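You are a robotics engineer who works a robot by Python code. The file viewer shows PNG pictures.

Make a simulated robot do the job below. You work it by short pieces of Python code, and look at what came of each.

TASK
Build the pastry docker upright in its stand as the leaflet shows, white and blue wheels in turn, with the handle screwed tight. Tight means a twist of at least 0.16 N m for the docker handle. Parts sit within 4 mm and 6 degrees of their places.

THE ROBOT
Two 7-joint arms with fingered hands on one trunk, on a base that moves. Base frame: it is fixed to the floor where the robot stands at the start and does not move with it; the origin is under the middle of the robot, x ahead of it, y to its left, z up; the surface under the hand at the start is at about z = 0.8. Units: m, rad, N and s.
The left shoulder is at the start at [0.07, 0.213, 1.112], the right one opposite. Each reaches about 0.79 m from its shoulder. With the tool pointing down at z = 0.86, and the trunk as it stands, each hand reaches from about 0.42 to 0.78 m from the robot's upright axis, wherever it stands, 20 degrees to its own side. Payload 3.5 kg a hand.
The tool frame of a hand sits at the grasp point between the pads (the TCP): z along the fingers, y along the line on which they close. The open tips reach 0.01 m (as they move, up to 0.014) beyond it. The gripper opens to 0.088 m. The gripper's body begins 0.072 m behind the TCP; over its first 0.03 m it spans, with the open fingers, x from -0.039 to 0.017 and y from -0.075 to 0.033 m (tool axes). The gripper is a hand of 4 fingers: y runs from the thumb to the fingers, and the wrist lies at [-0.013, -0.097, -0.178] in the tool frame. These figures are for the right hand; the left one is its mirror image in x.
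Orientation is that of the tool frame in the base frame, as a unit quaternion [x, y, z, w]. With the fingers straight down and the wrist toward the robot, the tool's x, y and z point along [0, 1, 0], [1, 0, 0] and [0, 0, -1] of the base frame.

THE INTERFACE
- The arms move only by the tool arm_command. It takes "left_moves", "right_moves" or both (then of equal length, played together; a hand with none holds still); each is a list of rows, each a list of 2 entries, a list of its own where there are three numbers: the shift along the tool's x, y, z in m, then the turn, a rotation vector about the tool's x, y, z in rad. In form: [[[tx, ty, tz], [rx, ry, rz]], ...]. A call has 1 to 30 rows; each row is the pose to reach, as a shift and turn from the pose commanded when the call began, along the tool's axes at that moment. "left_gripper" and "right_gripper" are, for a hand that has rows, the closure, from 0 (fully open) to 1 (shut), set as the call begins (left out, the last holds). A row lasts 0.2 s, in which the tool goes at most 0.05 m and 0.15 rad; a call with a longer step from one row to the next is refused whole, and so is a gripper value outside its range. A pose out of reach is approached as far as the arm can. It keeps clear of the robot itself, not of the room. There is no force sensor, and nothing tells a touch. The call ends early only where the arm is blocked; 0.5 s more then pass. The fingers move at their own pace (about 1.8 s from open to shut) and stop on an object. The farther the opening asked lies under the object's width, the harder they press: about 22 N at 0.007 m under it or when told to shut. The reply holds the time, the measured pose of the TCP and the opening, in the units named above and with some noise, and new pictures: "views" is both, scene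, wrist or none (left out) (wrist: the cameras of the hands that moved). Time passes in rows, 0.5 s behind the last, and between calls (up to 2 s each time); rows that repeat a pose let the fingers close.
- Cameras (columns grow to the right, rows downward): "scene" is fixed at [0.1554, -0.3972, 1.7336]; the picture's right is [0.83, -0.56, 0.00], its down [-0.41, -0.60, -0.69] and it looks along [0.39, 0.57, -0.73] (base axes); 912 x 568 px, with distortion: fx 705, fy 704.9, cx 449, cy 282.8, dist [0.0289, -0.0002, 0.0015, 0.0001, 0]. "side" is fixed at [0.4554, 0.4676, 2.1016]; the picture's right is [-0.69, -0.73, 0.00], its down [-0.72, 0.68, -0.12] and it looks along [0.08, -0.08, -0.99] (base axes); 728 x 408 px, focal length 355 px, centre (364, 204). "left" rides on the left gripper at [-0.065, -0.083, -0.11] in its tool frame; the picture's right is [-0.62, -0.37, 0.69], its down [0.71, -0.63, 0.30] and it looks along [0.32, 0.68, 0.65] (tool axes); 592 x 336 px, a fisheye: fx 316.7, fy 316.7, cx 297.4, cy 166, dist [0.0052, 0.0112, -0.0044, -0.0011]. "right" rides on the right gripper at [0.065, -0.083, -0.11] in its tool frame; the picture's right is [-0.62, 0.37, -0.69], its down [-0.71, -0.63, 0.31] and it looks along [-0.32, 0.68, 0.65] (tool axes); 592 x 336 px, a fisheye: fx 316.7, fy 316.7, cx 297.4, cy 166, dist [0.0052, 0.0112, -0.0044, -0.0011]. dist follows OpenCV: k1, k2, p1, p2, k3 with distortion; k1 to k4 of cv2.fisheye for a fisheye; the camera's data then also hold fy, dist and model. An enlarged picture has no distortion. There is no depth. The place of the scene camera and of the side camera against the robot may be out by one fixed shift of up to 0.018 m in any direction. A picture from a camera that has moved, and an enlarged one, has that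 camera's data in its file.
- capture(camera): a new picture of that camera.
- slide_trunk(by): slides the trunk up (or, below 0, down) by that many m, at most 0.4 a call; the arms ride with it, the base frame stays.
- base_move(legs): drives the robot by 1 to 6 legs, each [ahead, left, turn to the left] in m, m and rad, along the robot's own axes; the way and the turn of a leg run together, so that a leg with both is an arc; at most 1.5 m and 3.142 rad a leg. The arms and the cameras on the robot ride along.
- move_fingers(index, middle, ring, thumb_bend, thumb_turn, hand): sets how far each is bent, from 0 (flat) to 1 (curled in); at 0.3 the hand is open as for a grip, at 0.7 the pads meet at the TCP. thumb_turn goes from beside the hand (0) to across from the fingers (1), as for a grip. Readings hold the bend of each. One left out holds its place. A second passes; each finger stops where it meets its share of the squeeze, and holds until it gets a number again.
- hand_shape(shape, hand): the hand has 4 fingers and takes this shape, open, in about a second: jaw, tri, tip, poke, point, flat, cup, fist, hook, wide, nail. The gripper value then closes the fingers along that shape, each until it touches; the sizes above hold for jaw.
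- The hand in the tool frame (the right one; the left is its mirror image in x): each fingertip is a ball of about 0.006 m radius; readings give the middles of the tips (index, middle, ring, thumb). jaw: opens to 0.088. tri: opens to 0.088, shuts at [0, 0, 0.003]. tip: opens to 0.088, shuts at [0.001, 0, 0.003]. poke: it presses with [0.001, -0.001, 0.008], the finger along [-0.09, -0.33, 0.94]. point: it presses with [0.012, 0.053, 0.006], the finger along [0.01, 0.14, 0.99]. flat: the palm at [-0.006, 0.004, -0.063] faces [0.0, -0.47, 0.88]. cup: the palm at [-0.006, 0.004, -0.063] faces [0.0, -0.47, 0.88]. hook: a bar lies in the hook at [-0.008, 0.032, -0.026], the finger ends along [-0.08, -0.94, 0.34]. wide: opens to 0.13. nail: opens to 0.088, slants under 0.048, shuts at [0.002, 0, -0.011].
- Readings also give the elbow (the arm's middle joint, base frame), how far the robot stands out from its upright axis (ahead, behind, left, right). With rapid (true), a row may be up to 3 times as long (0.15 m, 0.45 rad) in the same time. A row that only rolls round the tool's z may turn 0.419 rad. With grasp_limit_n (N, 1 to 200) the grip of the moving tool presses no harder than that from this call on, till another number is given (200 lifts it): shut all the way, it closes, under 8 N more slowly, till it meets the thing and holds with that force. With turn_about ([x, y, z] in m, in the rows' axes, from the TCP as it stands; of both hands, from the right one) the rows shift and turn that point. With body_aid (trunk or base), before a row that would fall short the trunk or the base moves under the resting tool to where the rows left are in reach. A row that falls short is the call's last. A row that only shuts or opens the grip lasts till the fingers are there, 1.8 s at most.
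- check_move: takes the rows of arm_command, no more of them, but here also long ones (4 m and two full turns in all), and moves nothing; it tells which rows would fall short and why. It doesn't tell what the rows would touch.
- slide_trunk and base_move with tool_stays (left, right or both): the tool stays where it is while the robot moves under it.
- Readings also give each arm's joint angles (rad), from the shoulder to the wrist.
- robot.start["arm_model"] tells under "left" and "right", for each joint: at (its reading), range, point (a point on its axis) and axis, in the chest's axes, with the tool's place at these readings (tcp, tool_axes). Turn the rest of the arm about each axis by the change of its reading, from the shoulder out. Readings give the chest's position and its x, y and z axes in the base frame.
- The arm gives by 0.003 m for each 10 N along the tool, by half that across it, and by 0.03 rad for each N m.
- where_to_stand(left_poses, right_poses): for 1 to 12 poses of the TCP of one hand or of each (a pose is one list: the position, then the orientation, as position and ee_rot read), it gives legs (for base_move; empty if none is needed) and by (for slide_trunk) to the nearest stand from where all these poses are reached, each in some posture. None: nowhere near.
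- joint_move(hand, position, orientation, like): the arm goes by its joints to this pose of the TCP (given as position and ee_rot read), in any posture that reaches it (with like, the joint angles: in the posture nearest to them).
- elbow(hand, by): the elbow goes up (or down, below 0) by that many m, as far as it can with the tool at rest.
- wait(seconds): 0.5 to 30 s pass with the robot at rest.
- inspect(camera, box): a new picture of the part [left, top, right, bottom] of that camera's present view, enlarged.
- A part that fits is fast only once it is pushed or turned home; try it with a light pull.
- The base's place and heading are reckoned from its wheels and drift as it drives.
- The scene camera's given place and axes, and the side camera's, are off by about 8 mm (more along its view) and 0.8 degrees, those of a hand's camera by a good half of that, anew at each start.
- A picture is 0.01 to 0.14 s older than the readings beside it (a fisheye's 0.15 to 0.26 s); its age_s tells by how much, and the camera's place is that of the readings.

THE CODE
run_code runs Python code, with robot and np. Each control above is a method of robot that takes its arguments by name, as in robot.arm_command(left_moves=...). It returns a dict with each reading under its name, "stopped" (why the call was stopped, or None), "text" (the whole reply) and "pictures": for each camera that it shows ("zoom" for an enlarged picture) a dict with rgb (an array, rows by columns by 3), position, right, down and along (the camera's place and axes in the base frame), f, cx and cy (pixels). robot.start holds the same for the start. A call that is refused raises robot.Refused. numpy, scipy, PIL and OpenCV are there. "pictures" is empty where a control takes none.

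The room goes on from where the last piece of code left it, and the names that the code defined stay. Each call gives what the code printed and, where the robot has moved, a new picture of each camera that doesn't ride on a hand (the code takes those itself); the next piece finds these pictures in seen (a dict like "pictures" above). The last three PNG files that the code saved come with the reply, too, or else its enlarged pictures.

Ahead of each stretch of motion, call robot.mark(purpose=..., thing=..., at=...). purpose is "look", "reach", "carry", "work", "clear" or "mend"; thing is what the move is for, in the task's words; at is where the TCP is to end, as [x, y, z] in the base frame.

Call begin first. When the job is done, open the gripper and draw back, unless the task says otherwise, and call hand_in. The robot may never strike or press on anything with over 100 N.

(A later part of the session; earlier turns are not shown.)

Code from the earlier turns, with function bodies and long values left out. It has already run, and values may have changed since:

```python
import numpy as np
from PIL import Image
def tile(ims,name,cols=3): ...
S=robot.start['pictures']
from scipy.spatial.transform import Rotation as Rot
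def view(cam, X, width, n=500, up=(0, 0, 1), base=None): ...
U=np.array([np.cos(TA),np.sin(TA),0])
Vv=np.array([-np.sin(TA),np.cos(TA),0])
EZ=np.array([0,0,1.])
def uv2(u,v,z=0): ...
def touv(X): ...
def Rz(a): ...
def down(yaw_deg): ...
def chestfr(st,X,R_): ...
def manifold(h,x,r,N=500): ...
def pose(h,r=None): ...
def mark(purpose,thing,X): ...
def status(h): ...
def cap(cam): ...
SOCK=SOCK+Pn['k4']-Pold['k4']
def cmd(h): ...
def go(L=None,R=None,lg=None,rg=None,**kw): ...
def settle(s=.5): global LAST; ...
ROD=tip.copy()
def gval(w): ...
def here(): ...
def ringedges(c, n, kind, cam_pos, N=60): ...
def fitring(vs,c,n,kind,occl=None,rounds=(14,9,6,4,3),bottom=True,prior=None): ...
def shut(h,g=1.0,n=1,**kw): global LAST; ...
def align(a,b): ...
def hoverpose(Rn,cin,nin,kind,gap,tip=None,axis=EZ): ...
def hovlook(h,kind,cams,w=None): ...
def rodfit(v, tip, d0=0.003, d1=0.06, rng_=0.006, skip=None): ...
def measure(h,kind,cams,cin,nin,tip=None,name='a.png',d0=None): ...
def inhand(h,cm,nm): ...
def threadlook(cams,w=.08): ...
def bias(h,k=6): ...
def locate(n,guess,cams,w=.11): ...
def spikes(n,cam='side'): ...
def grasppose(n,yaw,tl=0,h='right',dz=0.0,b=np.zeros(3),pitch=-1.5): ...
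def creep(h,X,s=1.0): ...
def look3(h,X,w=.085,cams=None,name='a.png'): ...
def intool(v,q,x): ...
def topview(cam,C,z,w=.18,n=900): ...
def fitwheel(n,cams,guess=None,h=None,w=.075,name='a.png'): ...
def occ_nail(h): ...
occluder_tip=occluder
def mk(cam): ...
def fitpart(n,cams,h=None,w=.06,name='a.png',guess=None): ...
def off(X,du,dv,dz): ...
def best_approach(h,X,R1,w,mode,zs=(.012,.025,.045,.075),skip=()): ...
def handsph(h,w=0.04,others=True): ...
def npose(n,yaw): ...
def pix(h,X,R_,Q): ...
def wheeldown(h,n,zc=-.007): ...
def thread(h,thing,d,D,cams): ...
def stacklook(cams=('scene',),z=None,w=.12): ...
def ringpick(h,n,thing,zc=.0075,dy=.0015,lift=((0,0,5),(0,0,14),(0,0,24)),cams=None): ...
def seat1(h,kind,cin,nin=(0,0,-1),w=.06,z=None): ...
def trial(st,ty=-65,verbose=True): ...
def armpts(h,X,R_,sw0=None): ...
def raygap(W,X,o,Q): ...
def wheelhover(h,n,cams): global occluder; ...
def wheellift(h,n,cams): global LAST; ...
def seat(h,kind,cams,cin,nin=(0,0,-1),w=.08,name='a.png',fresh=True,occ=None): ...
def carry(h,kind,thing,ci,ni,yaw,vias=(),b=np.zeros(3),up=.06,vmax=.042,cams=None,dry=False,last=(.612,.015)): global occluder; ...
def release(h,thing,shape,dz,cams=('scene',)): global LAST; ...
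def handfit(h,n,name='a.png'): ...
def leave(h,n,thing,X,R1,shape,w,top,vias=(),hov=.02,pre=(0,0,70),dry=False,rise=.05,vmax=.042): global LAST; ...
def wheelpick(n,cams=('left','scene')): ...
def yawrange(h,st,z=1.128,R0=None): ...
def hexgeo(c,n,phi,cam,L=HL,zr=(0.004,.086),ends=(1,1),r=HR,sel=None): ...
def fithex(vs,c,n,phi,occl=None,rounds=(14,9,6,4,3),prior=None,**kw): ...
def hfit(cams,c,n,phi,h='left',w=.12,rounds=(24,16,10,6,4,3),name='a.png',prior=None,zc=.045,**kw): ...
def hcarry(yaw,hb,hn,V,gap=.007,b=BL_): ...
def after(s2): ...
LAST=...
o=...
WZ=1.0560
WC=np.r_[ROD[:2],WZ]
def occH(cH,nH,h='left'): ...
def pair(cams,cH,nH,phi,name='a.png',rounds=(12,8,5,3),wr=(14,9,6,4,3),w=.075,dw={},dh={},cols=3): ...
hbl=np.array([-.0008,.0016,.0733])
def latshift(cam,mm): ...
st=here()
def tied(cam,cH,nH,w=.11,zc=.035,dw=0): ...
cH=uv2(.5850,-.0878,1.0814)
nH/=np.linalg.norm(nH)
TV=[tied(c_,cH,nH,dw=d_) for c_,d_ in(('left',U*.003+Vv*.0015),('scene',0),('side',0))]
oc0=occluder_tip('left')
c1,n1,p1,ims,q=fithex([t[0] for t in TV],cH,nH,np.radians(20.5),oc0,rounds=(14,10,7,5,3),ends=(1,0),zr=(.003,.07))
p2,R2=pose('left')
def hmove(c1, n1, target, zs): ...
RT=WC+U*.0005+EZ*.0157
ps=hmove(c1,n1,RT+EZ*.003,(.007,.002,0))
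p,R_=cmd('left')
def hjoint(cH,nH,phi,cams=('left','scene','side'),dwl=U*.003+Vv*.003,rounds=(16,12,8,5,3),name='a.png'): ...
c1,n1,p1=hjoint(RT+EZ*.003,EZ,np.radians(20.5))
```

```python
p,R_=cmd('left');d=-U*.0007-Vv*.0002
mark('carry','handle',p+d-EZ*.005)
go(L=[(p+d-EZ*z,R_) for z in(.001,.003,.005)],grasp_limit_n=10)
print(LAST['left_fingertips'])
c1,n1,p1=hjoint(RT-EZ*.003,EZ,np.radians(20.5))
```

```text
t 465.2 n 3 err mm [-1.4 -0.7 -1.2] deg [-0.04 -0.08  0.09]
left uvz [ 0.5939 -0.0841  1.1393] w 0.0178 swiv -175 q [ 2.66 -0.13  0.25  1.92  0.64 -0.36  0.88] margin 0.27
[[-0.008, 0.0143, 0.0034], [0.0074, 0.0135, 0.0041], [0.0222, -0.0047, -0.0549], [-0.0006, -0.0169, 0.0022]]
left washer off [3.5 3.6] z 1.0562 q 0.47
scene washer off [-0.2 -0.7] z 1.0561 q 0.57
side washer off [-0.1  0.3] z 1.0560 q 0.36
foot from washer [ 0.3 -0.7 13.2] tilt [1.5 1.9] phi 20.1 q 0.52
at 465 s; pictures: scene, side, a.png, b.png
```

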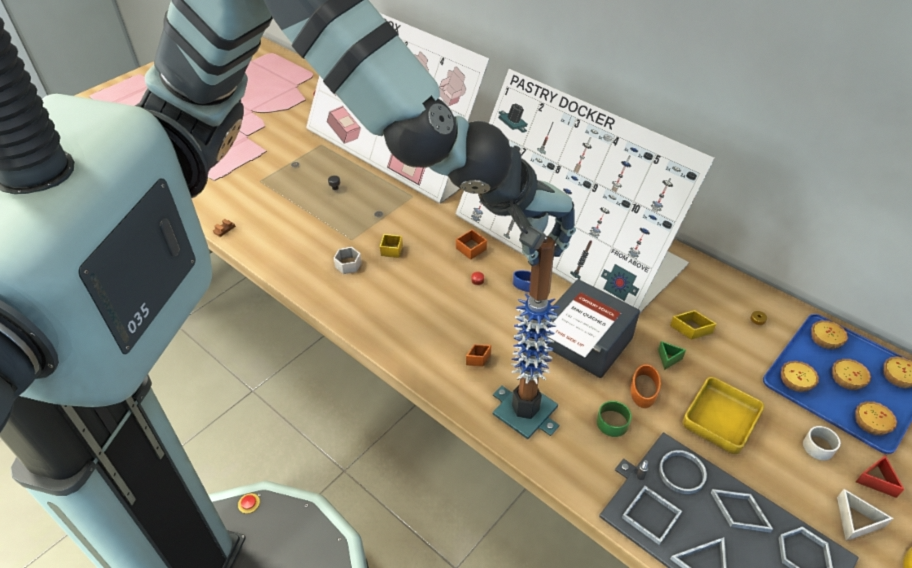

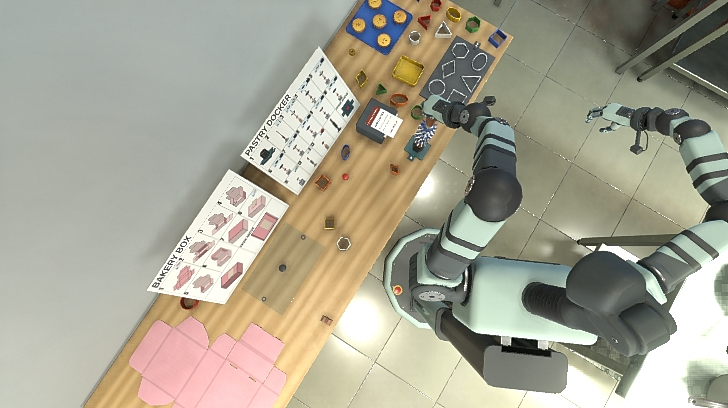

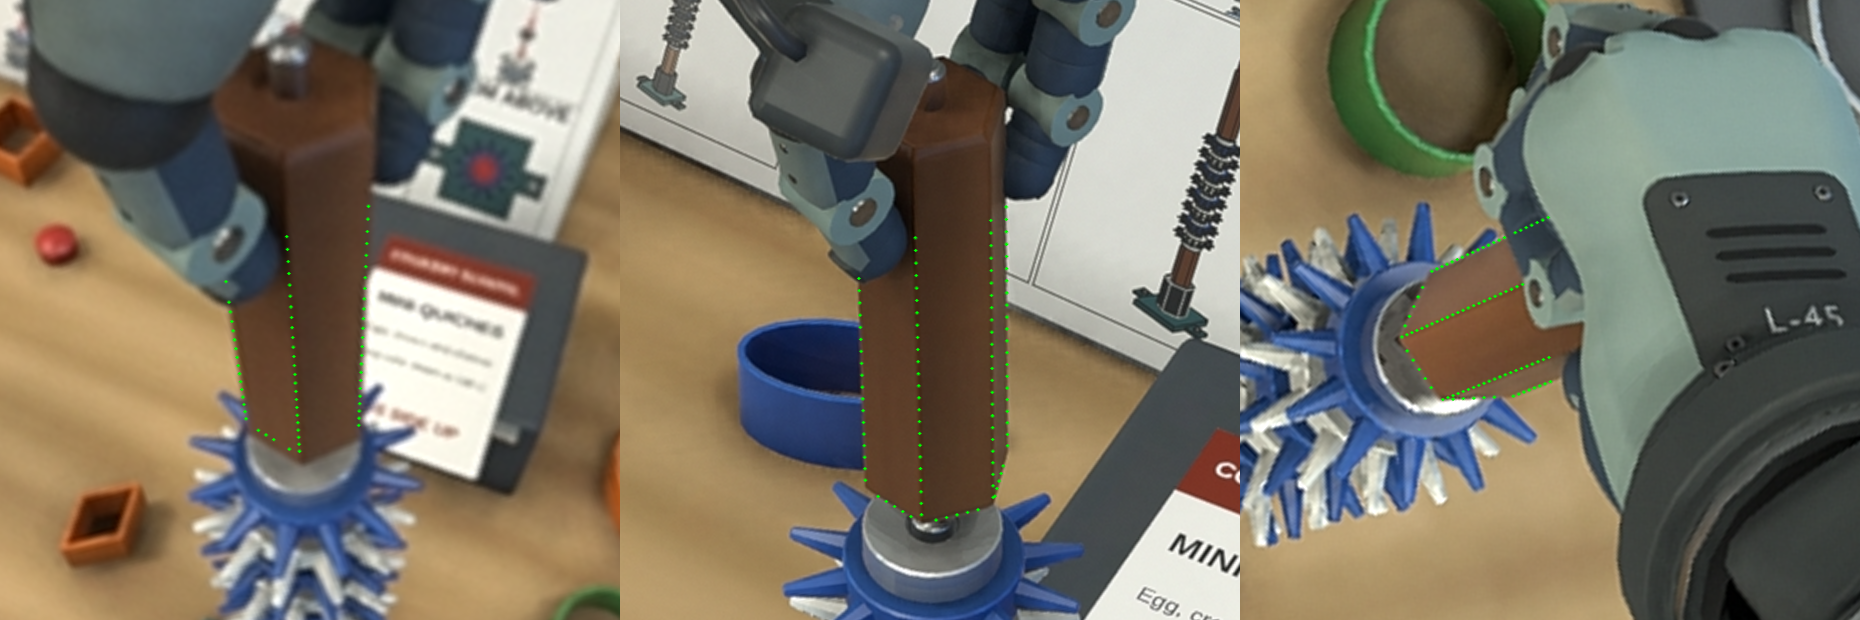

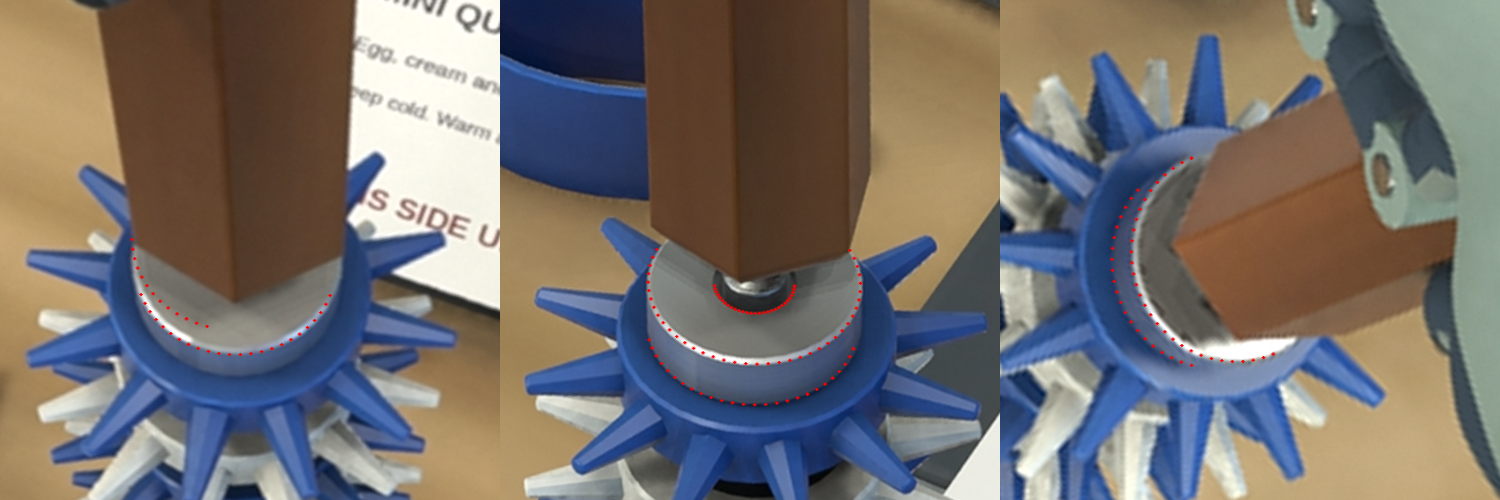

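```python
c1,n1,p1=hjoint(RT-EZ*.003,EZ,np.radians(20.5),cams=('scene','side'))
p,R_=cmd('left');d=-U*.0006-Vv*.0004
mark('work','handle',p+d-EZ*.004)
go(L=[(p+d*z/.004-EZ*z,R_) for z in(.002,.004)])
print(LAST['left_fingertips'])
c1,n1,p1=hjoint(RT-EZ*.006,EZ,np.radians(20.5),cams=('scene','side'))
```

```text
scene washer off [-0.2 -0.7] z 1.0561 q 0.57
side washer off [-0.1  0.3] z 1.0560 q 0.39
foot from washer [ 0.3 -0.6 13.3] tilt [1.4 1.9] phi 20.0 q 0.50
t 466.0 n 2 err mm [-2.7  1.4 -0.3] deg [0.04 0.   0.02]
left uvz [ 0.5926 -0.082   1.1362] w 0.0178 swiv -175 q [ 2.65 -0.13  0.25  1.93  0.64 -0.35  0.89] margin 0.27
[[-0.008, 0.0143, 0.0034], [0.0074, 0.0135, 0.0041], [0.0222, -0.0047, -0.0549], [-0.0006, -0.0169, 0.0022]]
scene washer off [-0.4 -0.9] z 1.0561 q 0.72
side washer off [-0.1  0.3] z 1.0560 q 0.57
foot from washer [-0.4 -0.   9.7] tilt [1.2 1.7] phi 20.0 q 0.54
at 466 s; pictures: scene, side, a.png, b.png
```

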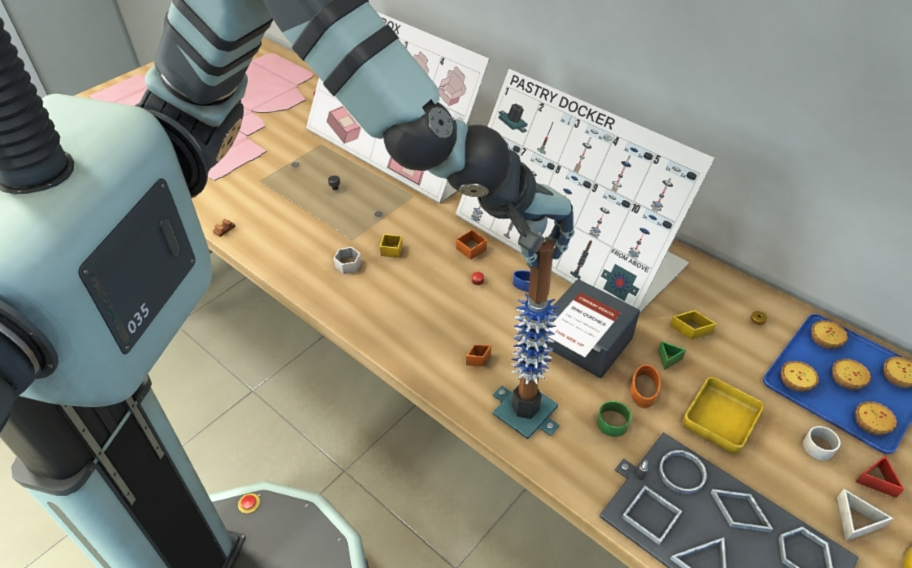

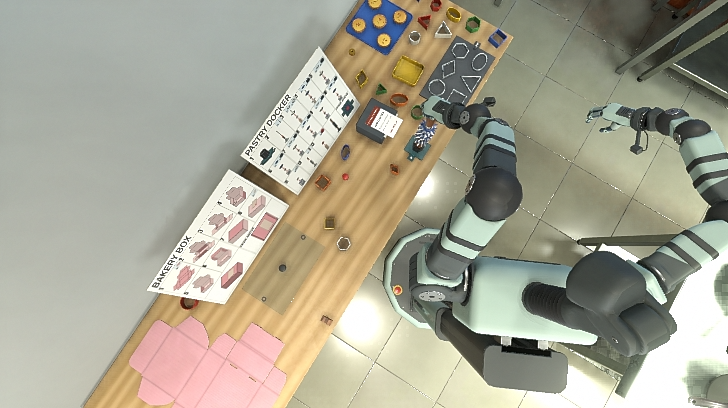

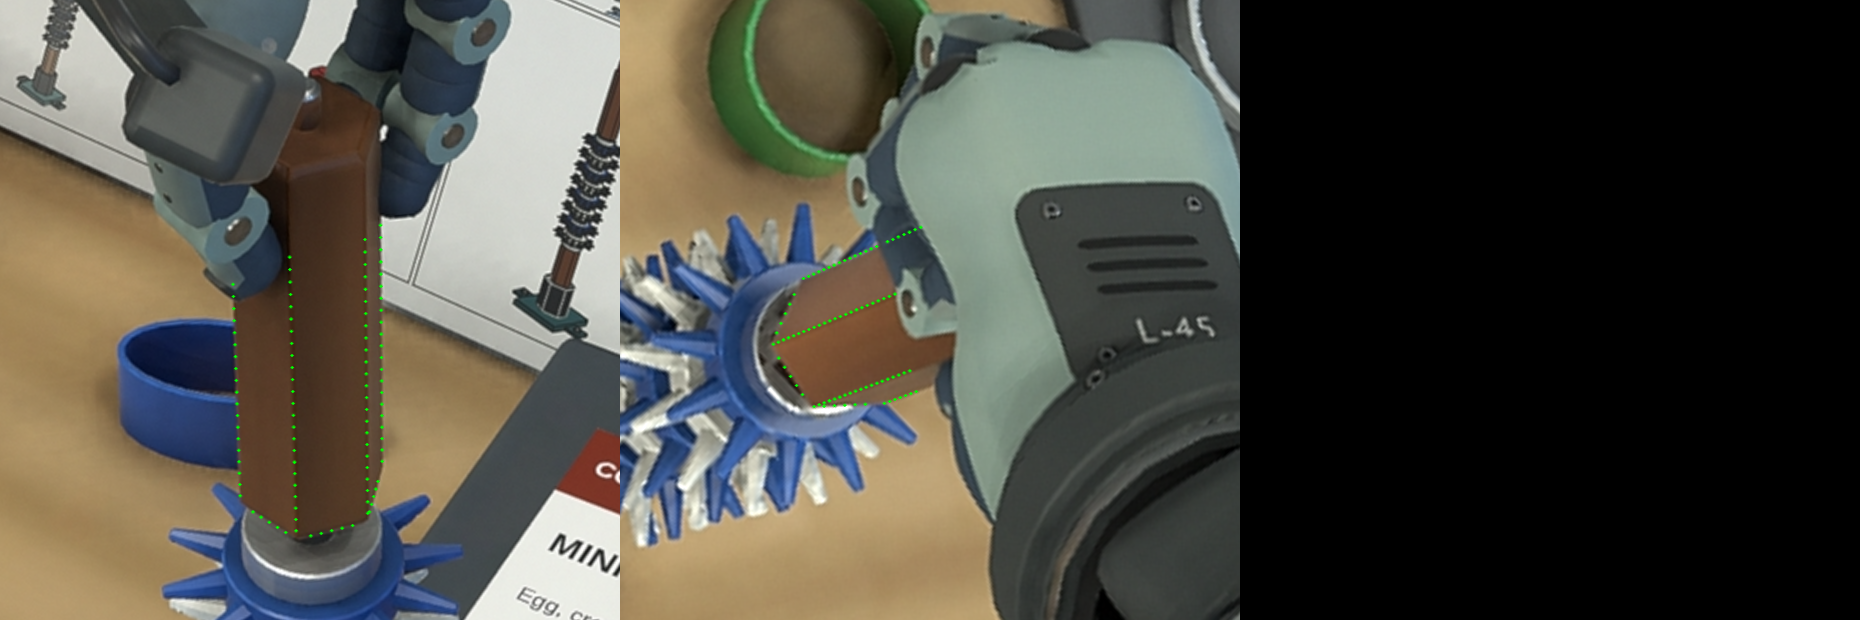

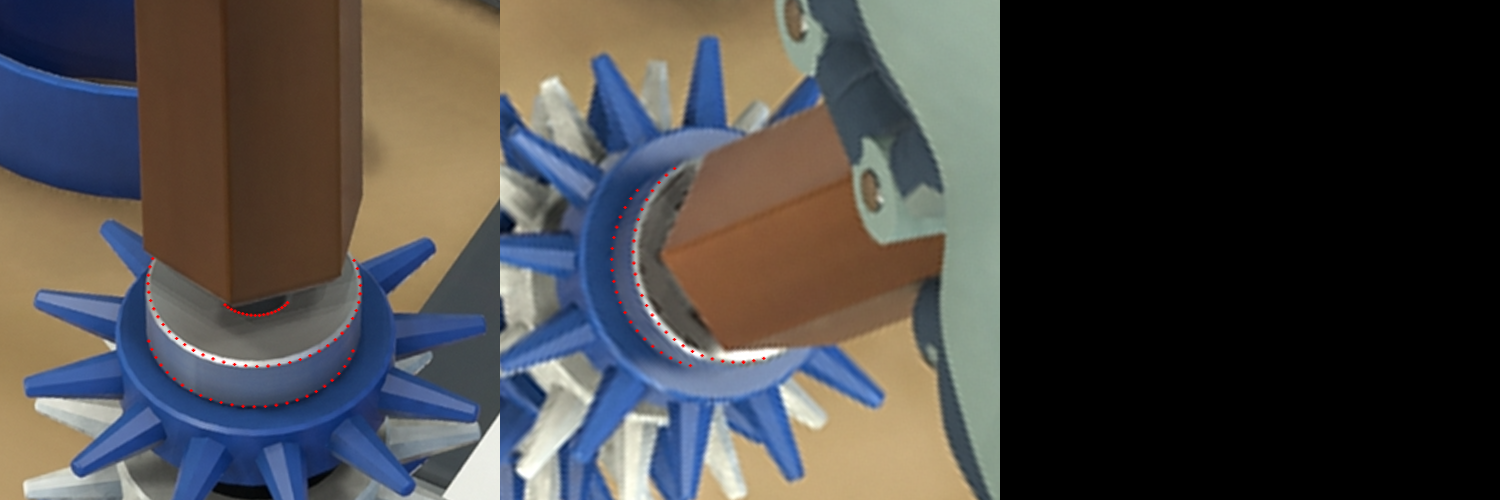

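```python
p,R_=cmd('left');d=-U*.0008-Vv*.0018
mark('work','handle',p+d-EZ*.004)
go(L=[(p+d*z/.004-EZ*z,R_) for z in(.002,.004)])
print(LAST['left_fingertips'])
c1,n1,p1=hjoint(RT-EZ*.009,EZ,np.radians(20.5),cams=('scene','side'))
```

```text
t 466.6 n 2 err mm [-3.   0.6  1.7] deg [-0.04 -0.08  0.09]
left uvz [ 0.5913 -0.0846  1.1342] w 0.0178 swiv -175 q [ 2.64 -0.14  0.25  1.92  0.64 -0.35  0.9 ] margin 0.26
[[-0.008, 0.0143, 0.0034], [0.0074, 0.0135, 0.0041], [0.0222, -0.0047, -0.0549], [-0.0006, -0.0169, 0.0022]]
scene washer off [-0.3 -0.5] z 1.0561 q 0.97
side washer off [ 0.1 -0.6] z 1.0560 q 0.42
foot from washer [ 0.  -0.2  7.5] tilt [ 0.  -0.1] phi 19.7 q 0.63
at 467 s; pictures: scene, side, a.png, b.png
```

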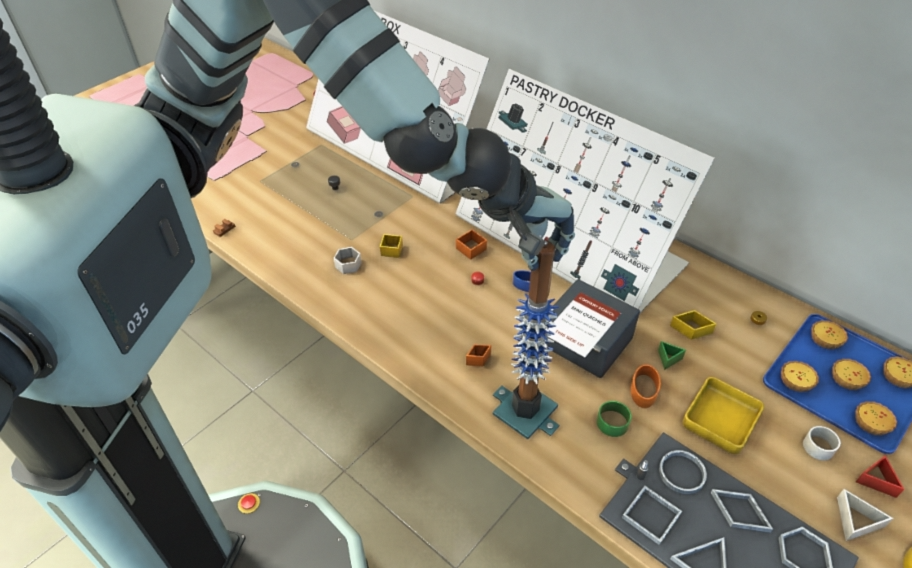

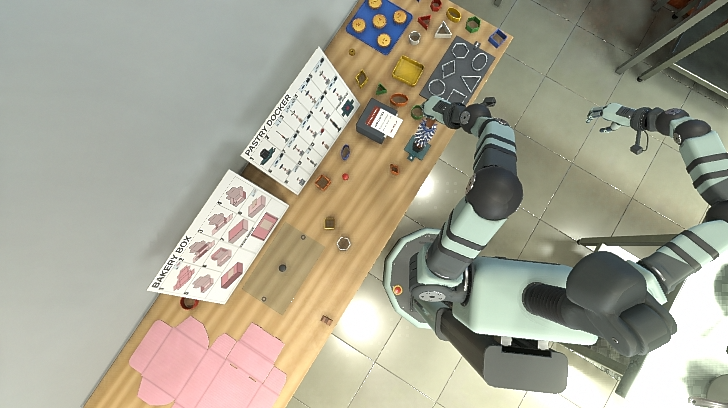

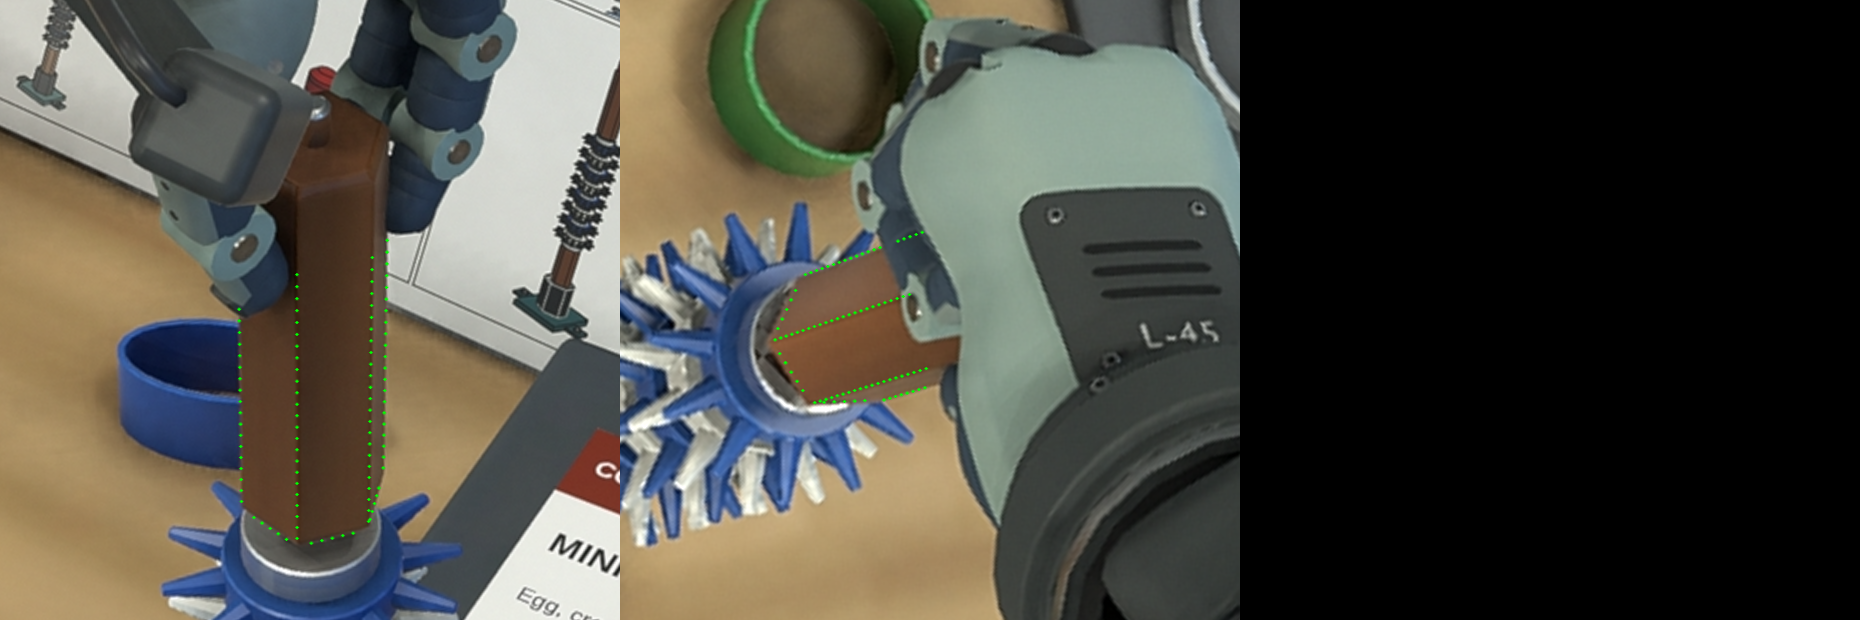

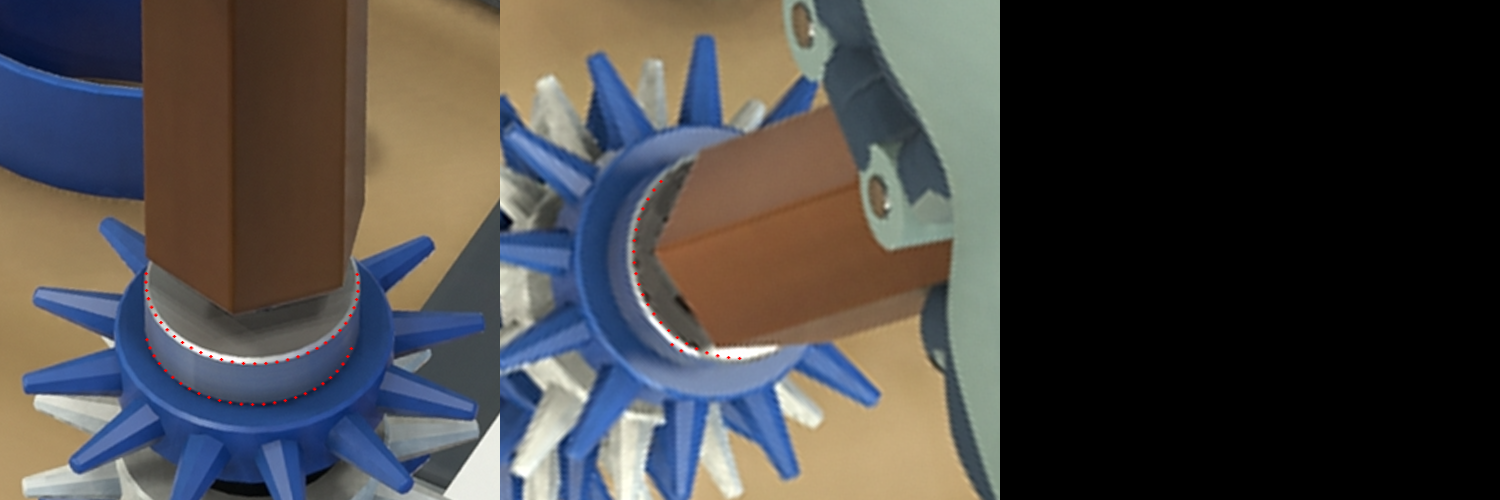

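```python
p,R_=cmd('left');print('tool z tilt',np.degrees(touv(-R_[:,2])[:2]).round(2),np.degrees(touv(-pose('left')[1][:,2])[:2]).round(2))
C=p+R_@np.array([-.0004,-.0013,.003])
def ease(N,k=2):
    v=np.minimum(np.minimum(np.arange(1,N+1),np.arange(N,0,-1))/(k+.5),1);return np.cumsum(v)/v.sum()
ts=ease(24);A=np.radians(-180)
ps=[(C+Rz(A*t)@(p-C)-EZ*.0008*t,Rz(A*t)@R_) for t in ts];print(np.diff(np.r_[0,ts]).max()*np.pi)
mark('work','handle',ps[-1][0])
go(L=ps)
print(LAST['left_fingertips'])
c1,n1,p1=hjoint(WC+EZ*.0065,EZ,np.radians(19.7),cams=('scene',))
pl=view('left',WC+EZ*.045,.13,620);sd=view('side',WC+EZ*.045,.13,620);sc=view('scene',np.r_[SOCK[:2],.85],.13,620)
tile([Image.fromarray(x['rgb']) for x in(pl,sd,sc)],'c.png',3)
```

```text
tool z tilt [0.1  1.18] [0.03 1.24]
0.14024967203525882
t 471.7 n 24 err mm [ 0.1 -1.3  2.5] deg [-0.28  0.07  0.18]
left uvz [ 0.5912 -0.0877  1.1342] w 0.0185 swiv 145 q [ 2.16  0.4   0.24  1.11 -0.74 -1.51 -1.57] margin 0.50
[[-0.008, 0.0143, 0.0034], [0.0073, 0.0141, 0.0033], [0.0222, -0.0047, -0.0549], [-0.0005, -0.0177, 0.0018]]
scene washer off [ 0.7 -0.8] z 1.0560 q 0.53
foot from washer [-6.7 -4.3 16.4] tilt [-2.5 -1.6] phi 20.9 q 0.45
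at 472 s; pictures: scene, side, a.png, b.png, c.png
```

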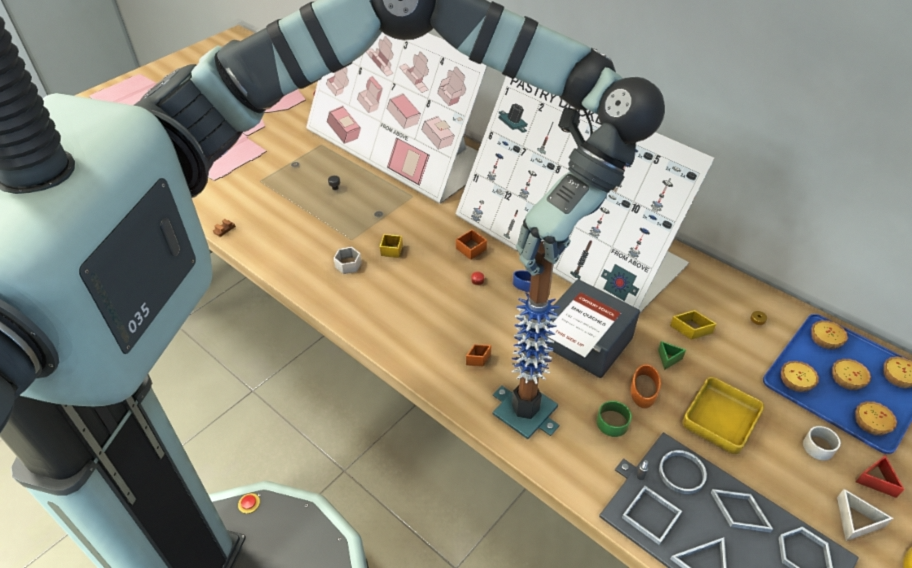

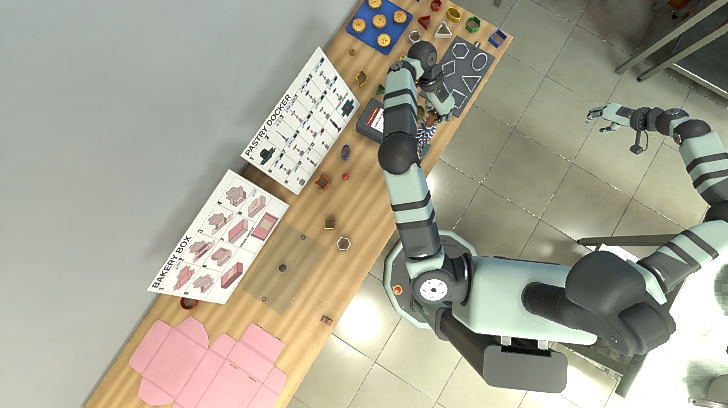

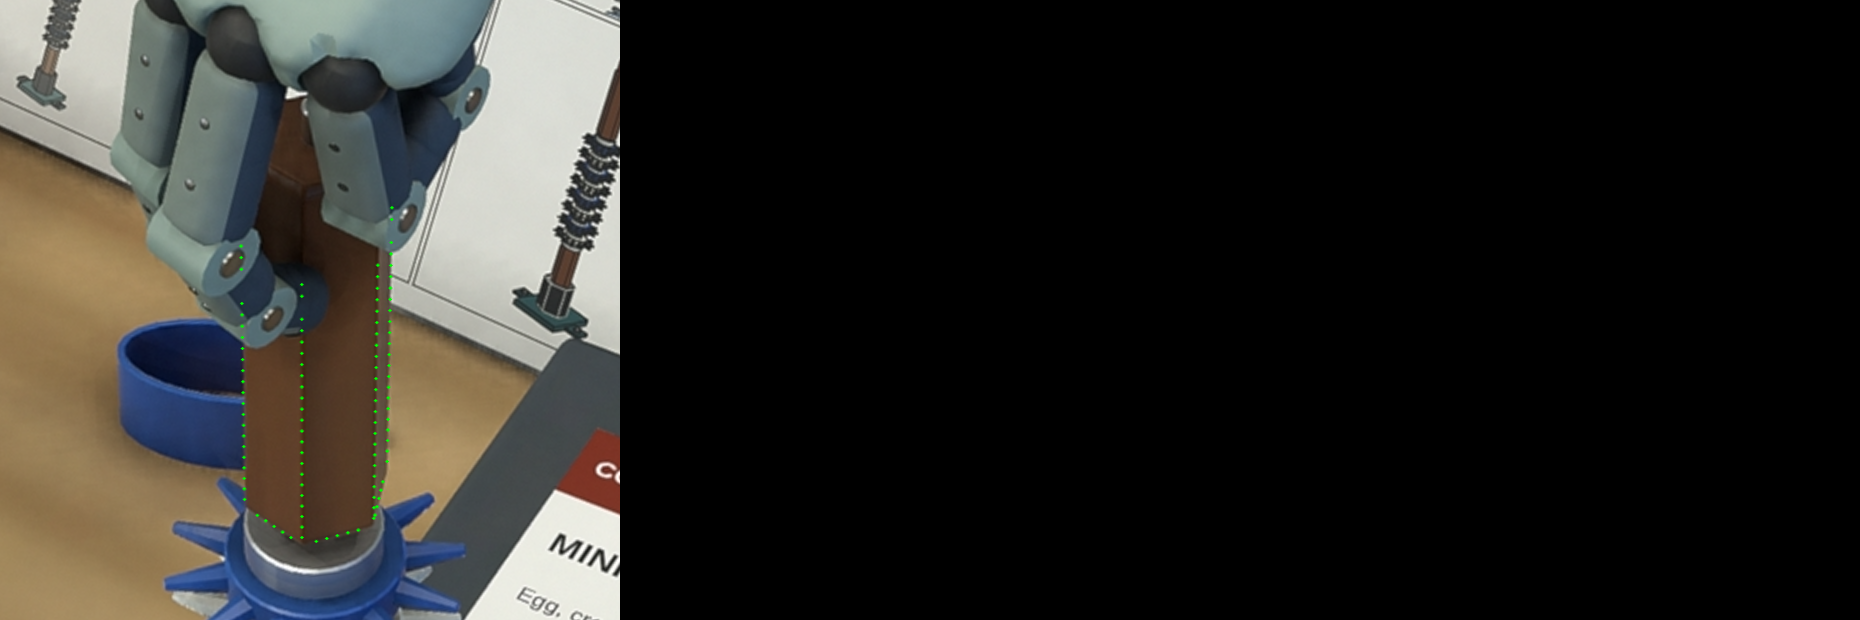

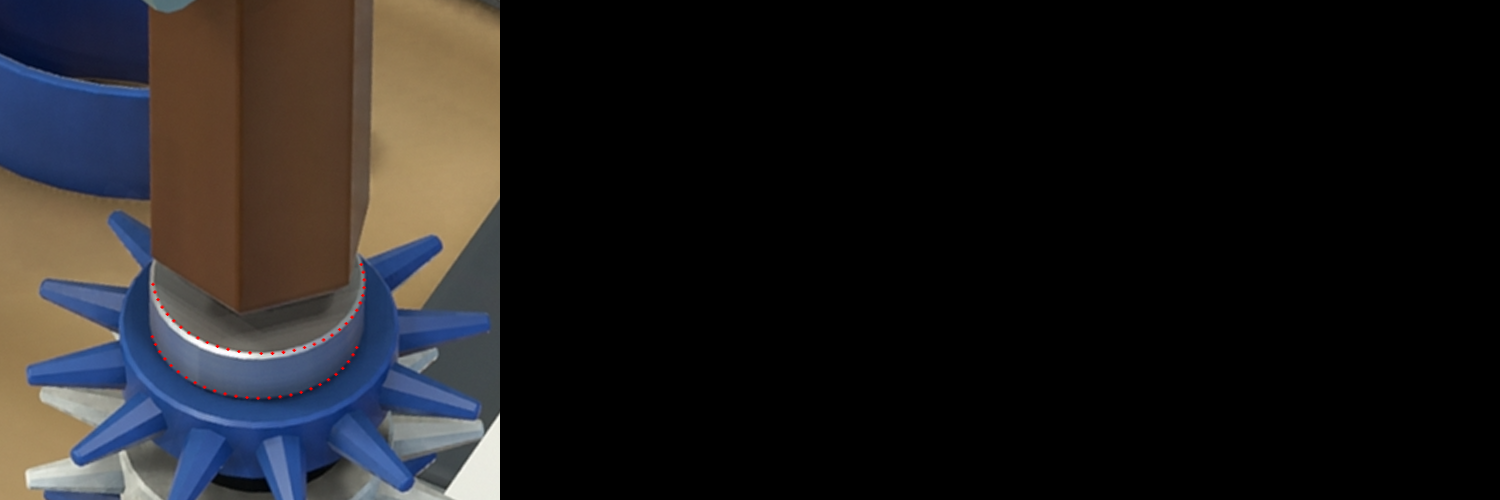

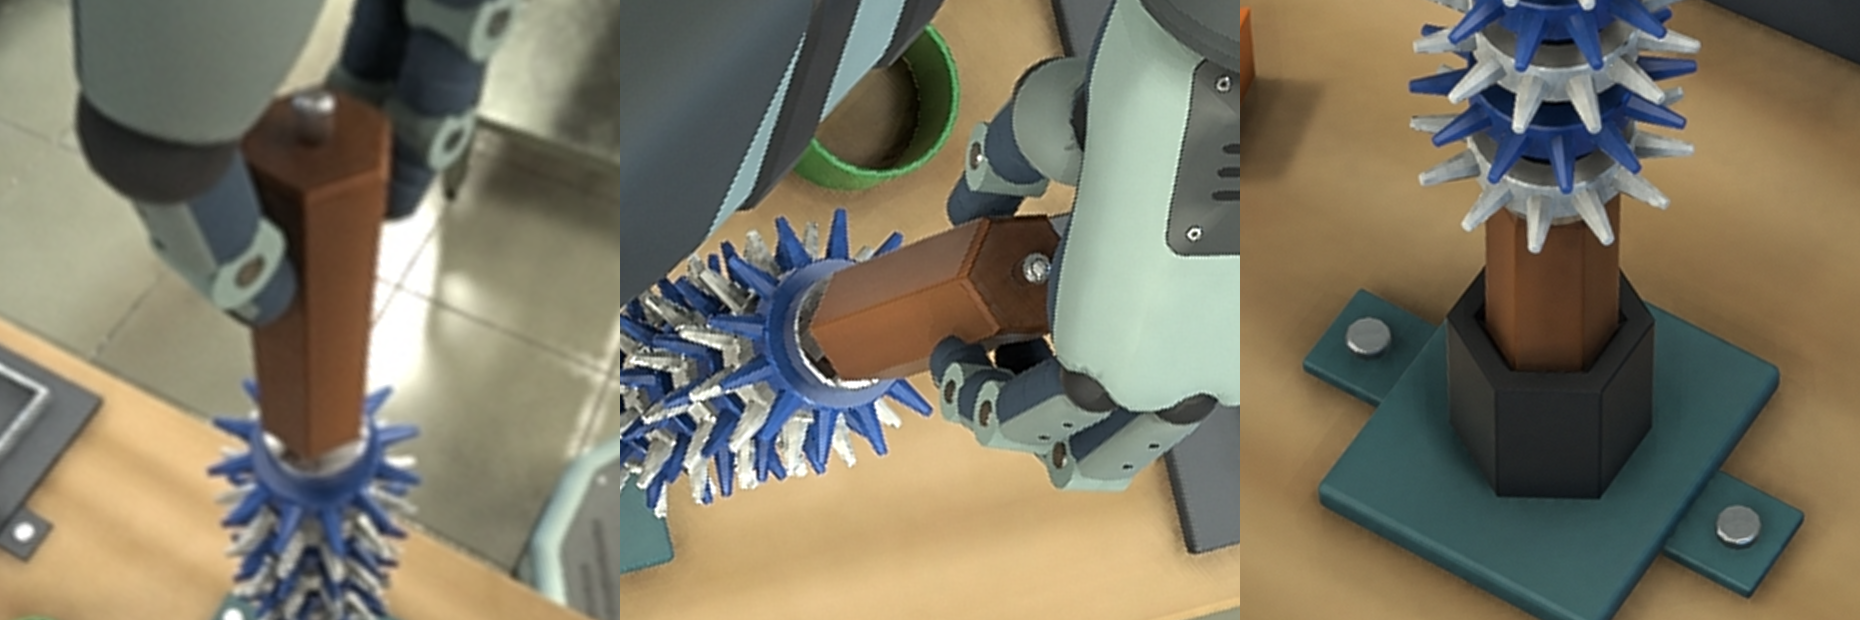

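```python
HLOG=[]
def hz(z0=None,phi=None,name='a.png',cams=('scene','side'),show=True):
    S['scene']=cap('scene');S['side']=cap('side')
    z0=HLOG[-1][0] if z0 is None else z0;phi=HLOG[-1][1] if phi is None else phi
    vs=[view(c_,WC+EZ*.05,.115,620) for c_ in cams]
    c1,n1,p1,ims,q=fithex(vs,WC+EZ*z0,EZ,np.radians(phi),occluder_tip('left'),rounds=(14,10,7,5,3),ends=(1,1),zr=(.003,.06),prior=lambda a,b:(b-EZ)/.01)
    g=view('scene',WC,.05,620)
    if show: tile([Image.fromarray(i) for i in ims]+[Image.fromarray(g['rgb'])],name,3)
    d=touv(c1-WC)*1e3;print('foot',d.round(2),'tilt',np.degrees(touv(n1)[:2]).round(1),'phi %.1f q %.2f'%(np.degrees(p1),q))
    HLOG.append((c1[2]-WZ,np.degrees(p1),d));return c1,n1,p1
hz(.007,20.5,show=False)
AX=np.r_[C[:2],cmd('left')[0][2]]
def swing(y0,y1,N,dz=0,first=None,k=2):
    return [(AX+EZ*dz,down(y0+(y1-y0)*t)) for t in ease(N,k)]
def back(y0,y1,N=14):
    p,R_=cmd('left');mark('reach','handle',AX)
    go(L=[(p,R_),(AX,down(y0))]+swing(y0,y1,N) if np.linalg.norm(p-AX)>1e-4 else [(p,R_)]+swing(y0,y1,N),lg=gval(.041),grasp_limit_n=10,quiet=True)
def turn(y0,y1,N=17,press=0,lim=10):
    p,R_=cmd('left');mark('work','handle',AX-EZ*press)
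    go(L=[(p,R_)]+([(AX-EZ*press,down(y0))] if press else [])+swing(y0,y1,N,-press),lg=1.0,grasp_limit_n=lim)
    print(np.array(LAST['left_fingertips'])[[0,1,3]].round(4).tolist())
back(-190,-10);status('left');print(LAST['time_s'],LAST['left_fingertips'])
hz(name='b.png')
Image.fromarray(view('left',WC+EZ*.06,.12,620)['rgb']).save('c.png')
```

```text
foot [ 0.93 -0.65  6.93] tilt [-0.1 -0.4] phi 21.1 q 0.59
left uvz [ 0.5906 -0.0861  1.132 ] w 0.0402 swiv -173 q [ 2.64 -0.17  0.23  1.92  0.61 -0.37  0.9 ] margin 0.23
476.6 [[-0.0081, 0.0273, 0.0035], [0.0081, 0.0267, 0.0041], [0.0217, -0.0058, -0.0469], [0.0005, -0.0271, 0.0021]]
foot [-0.   -0.2   6.62] tilt [-0.2 -0.4] phi 20.4 q 0.57
at 477 s; pictures: scene, side, b.png, c.png
```

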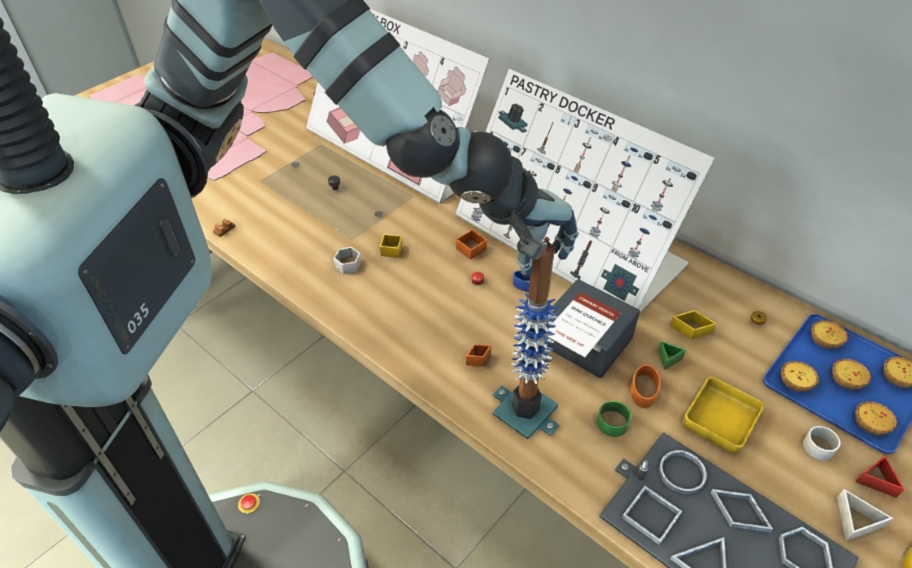

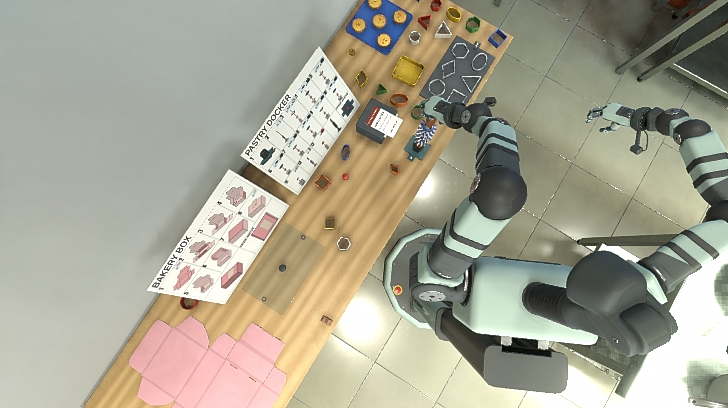

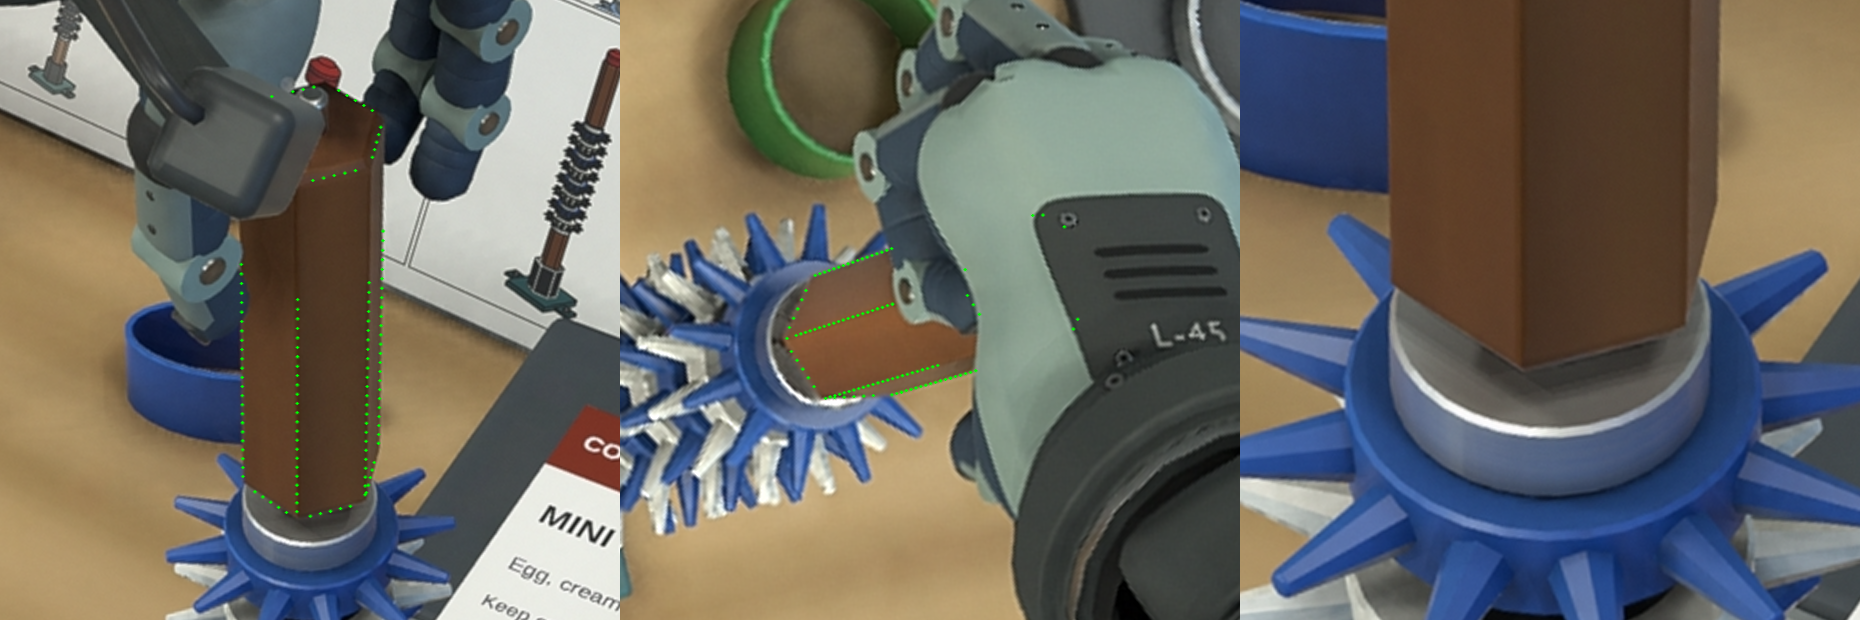

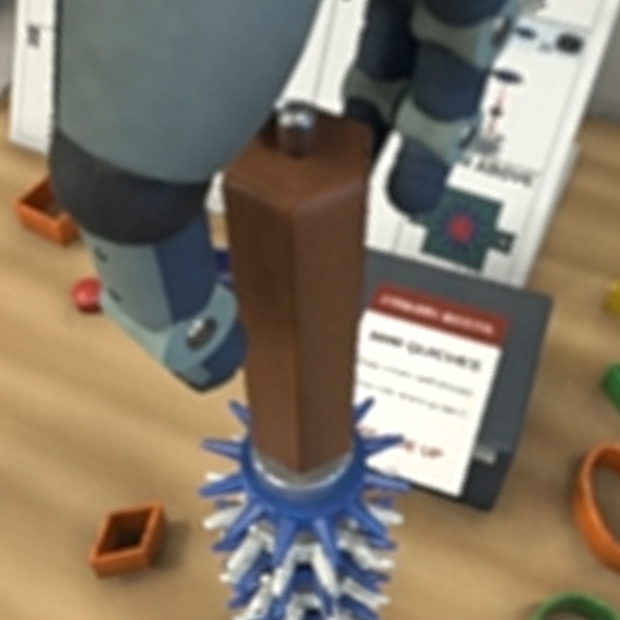

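```python
turn(-10,-190,press=.0012)
_=hz()
```

```text
t 481.5 n 19 err mm [-0.6 -0.6 -0.5] deg [ 0.    0.   -0.06]
left uvz [ 0.592  -0.0865  1.13  ] w 0.0154 swiv 146 q [ 2.16  0.39  0.21  1.12 -0.77 -1.48 -1.57] margin 0.53
[[-0.008, 0.0103, 0.0031], [0.0069, 0.0128, 0.0043], [-0.0008, -0.0177, 0.0019]]
foot [ 1.9  -1.84  0.76] tilt [0.1 2.8] phi 35.4 q 0.98
at 482 s; pictures: scene, side, a.png
```

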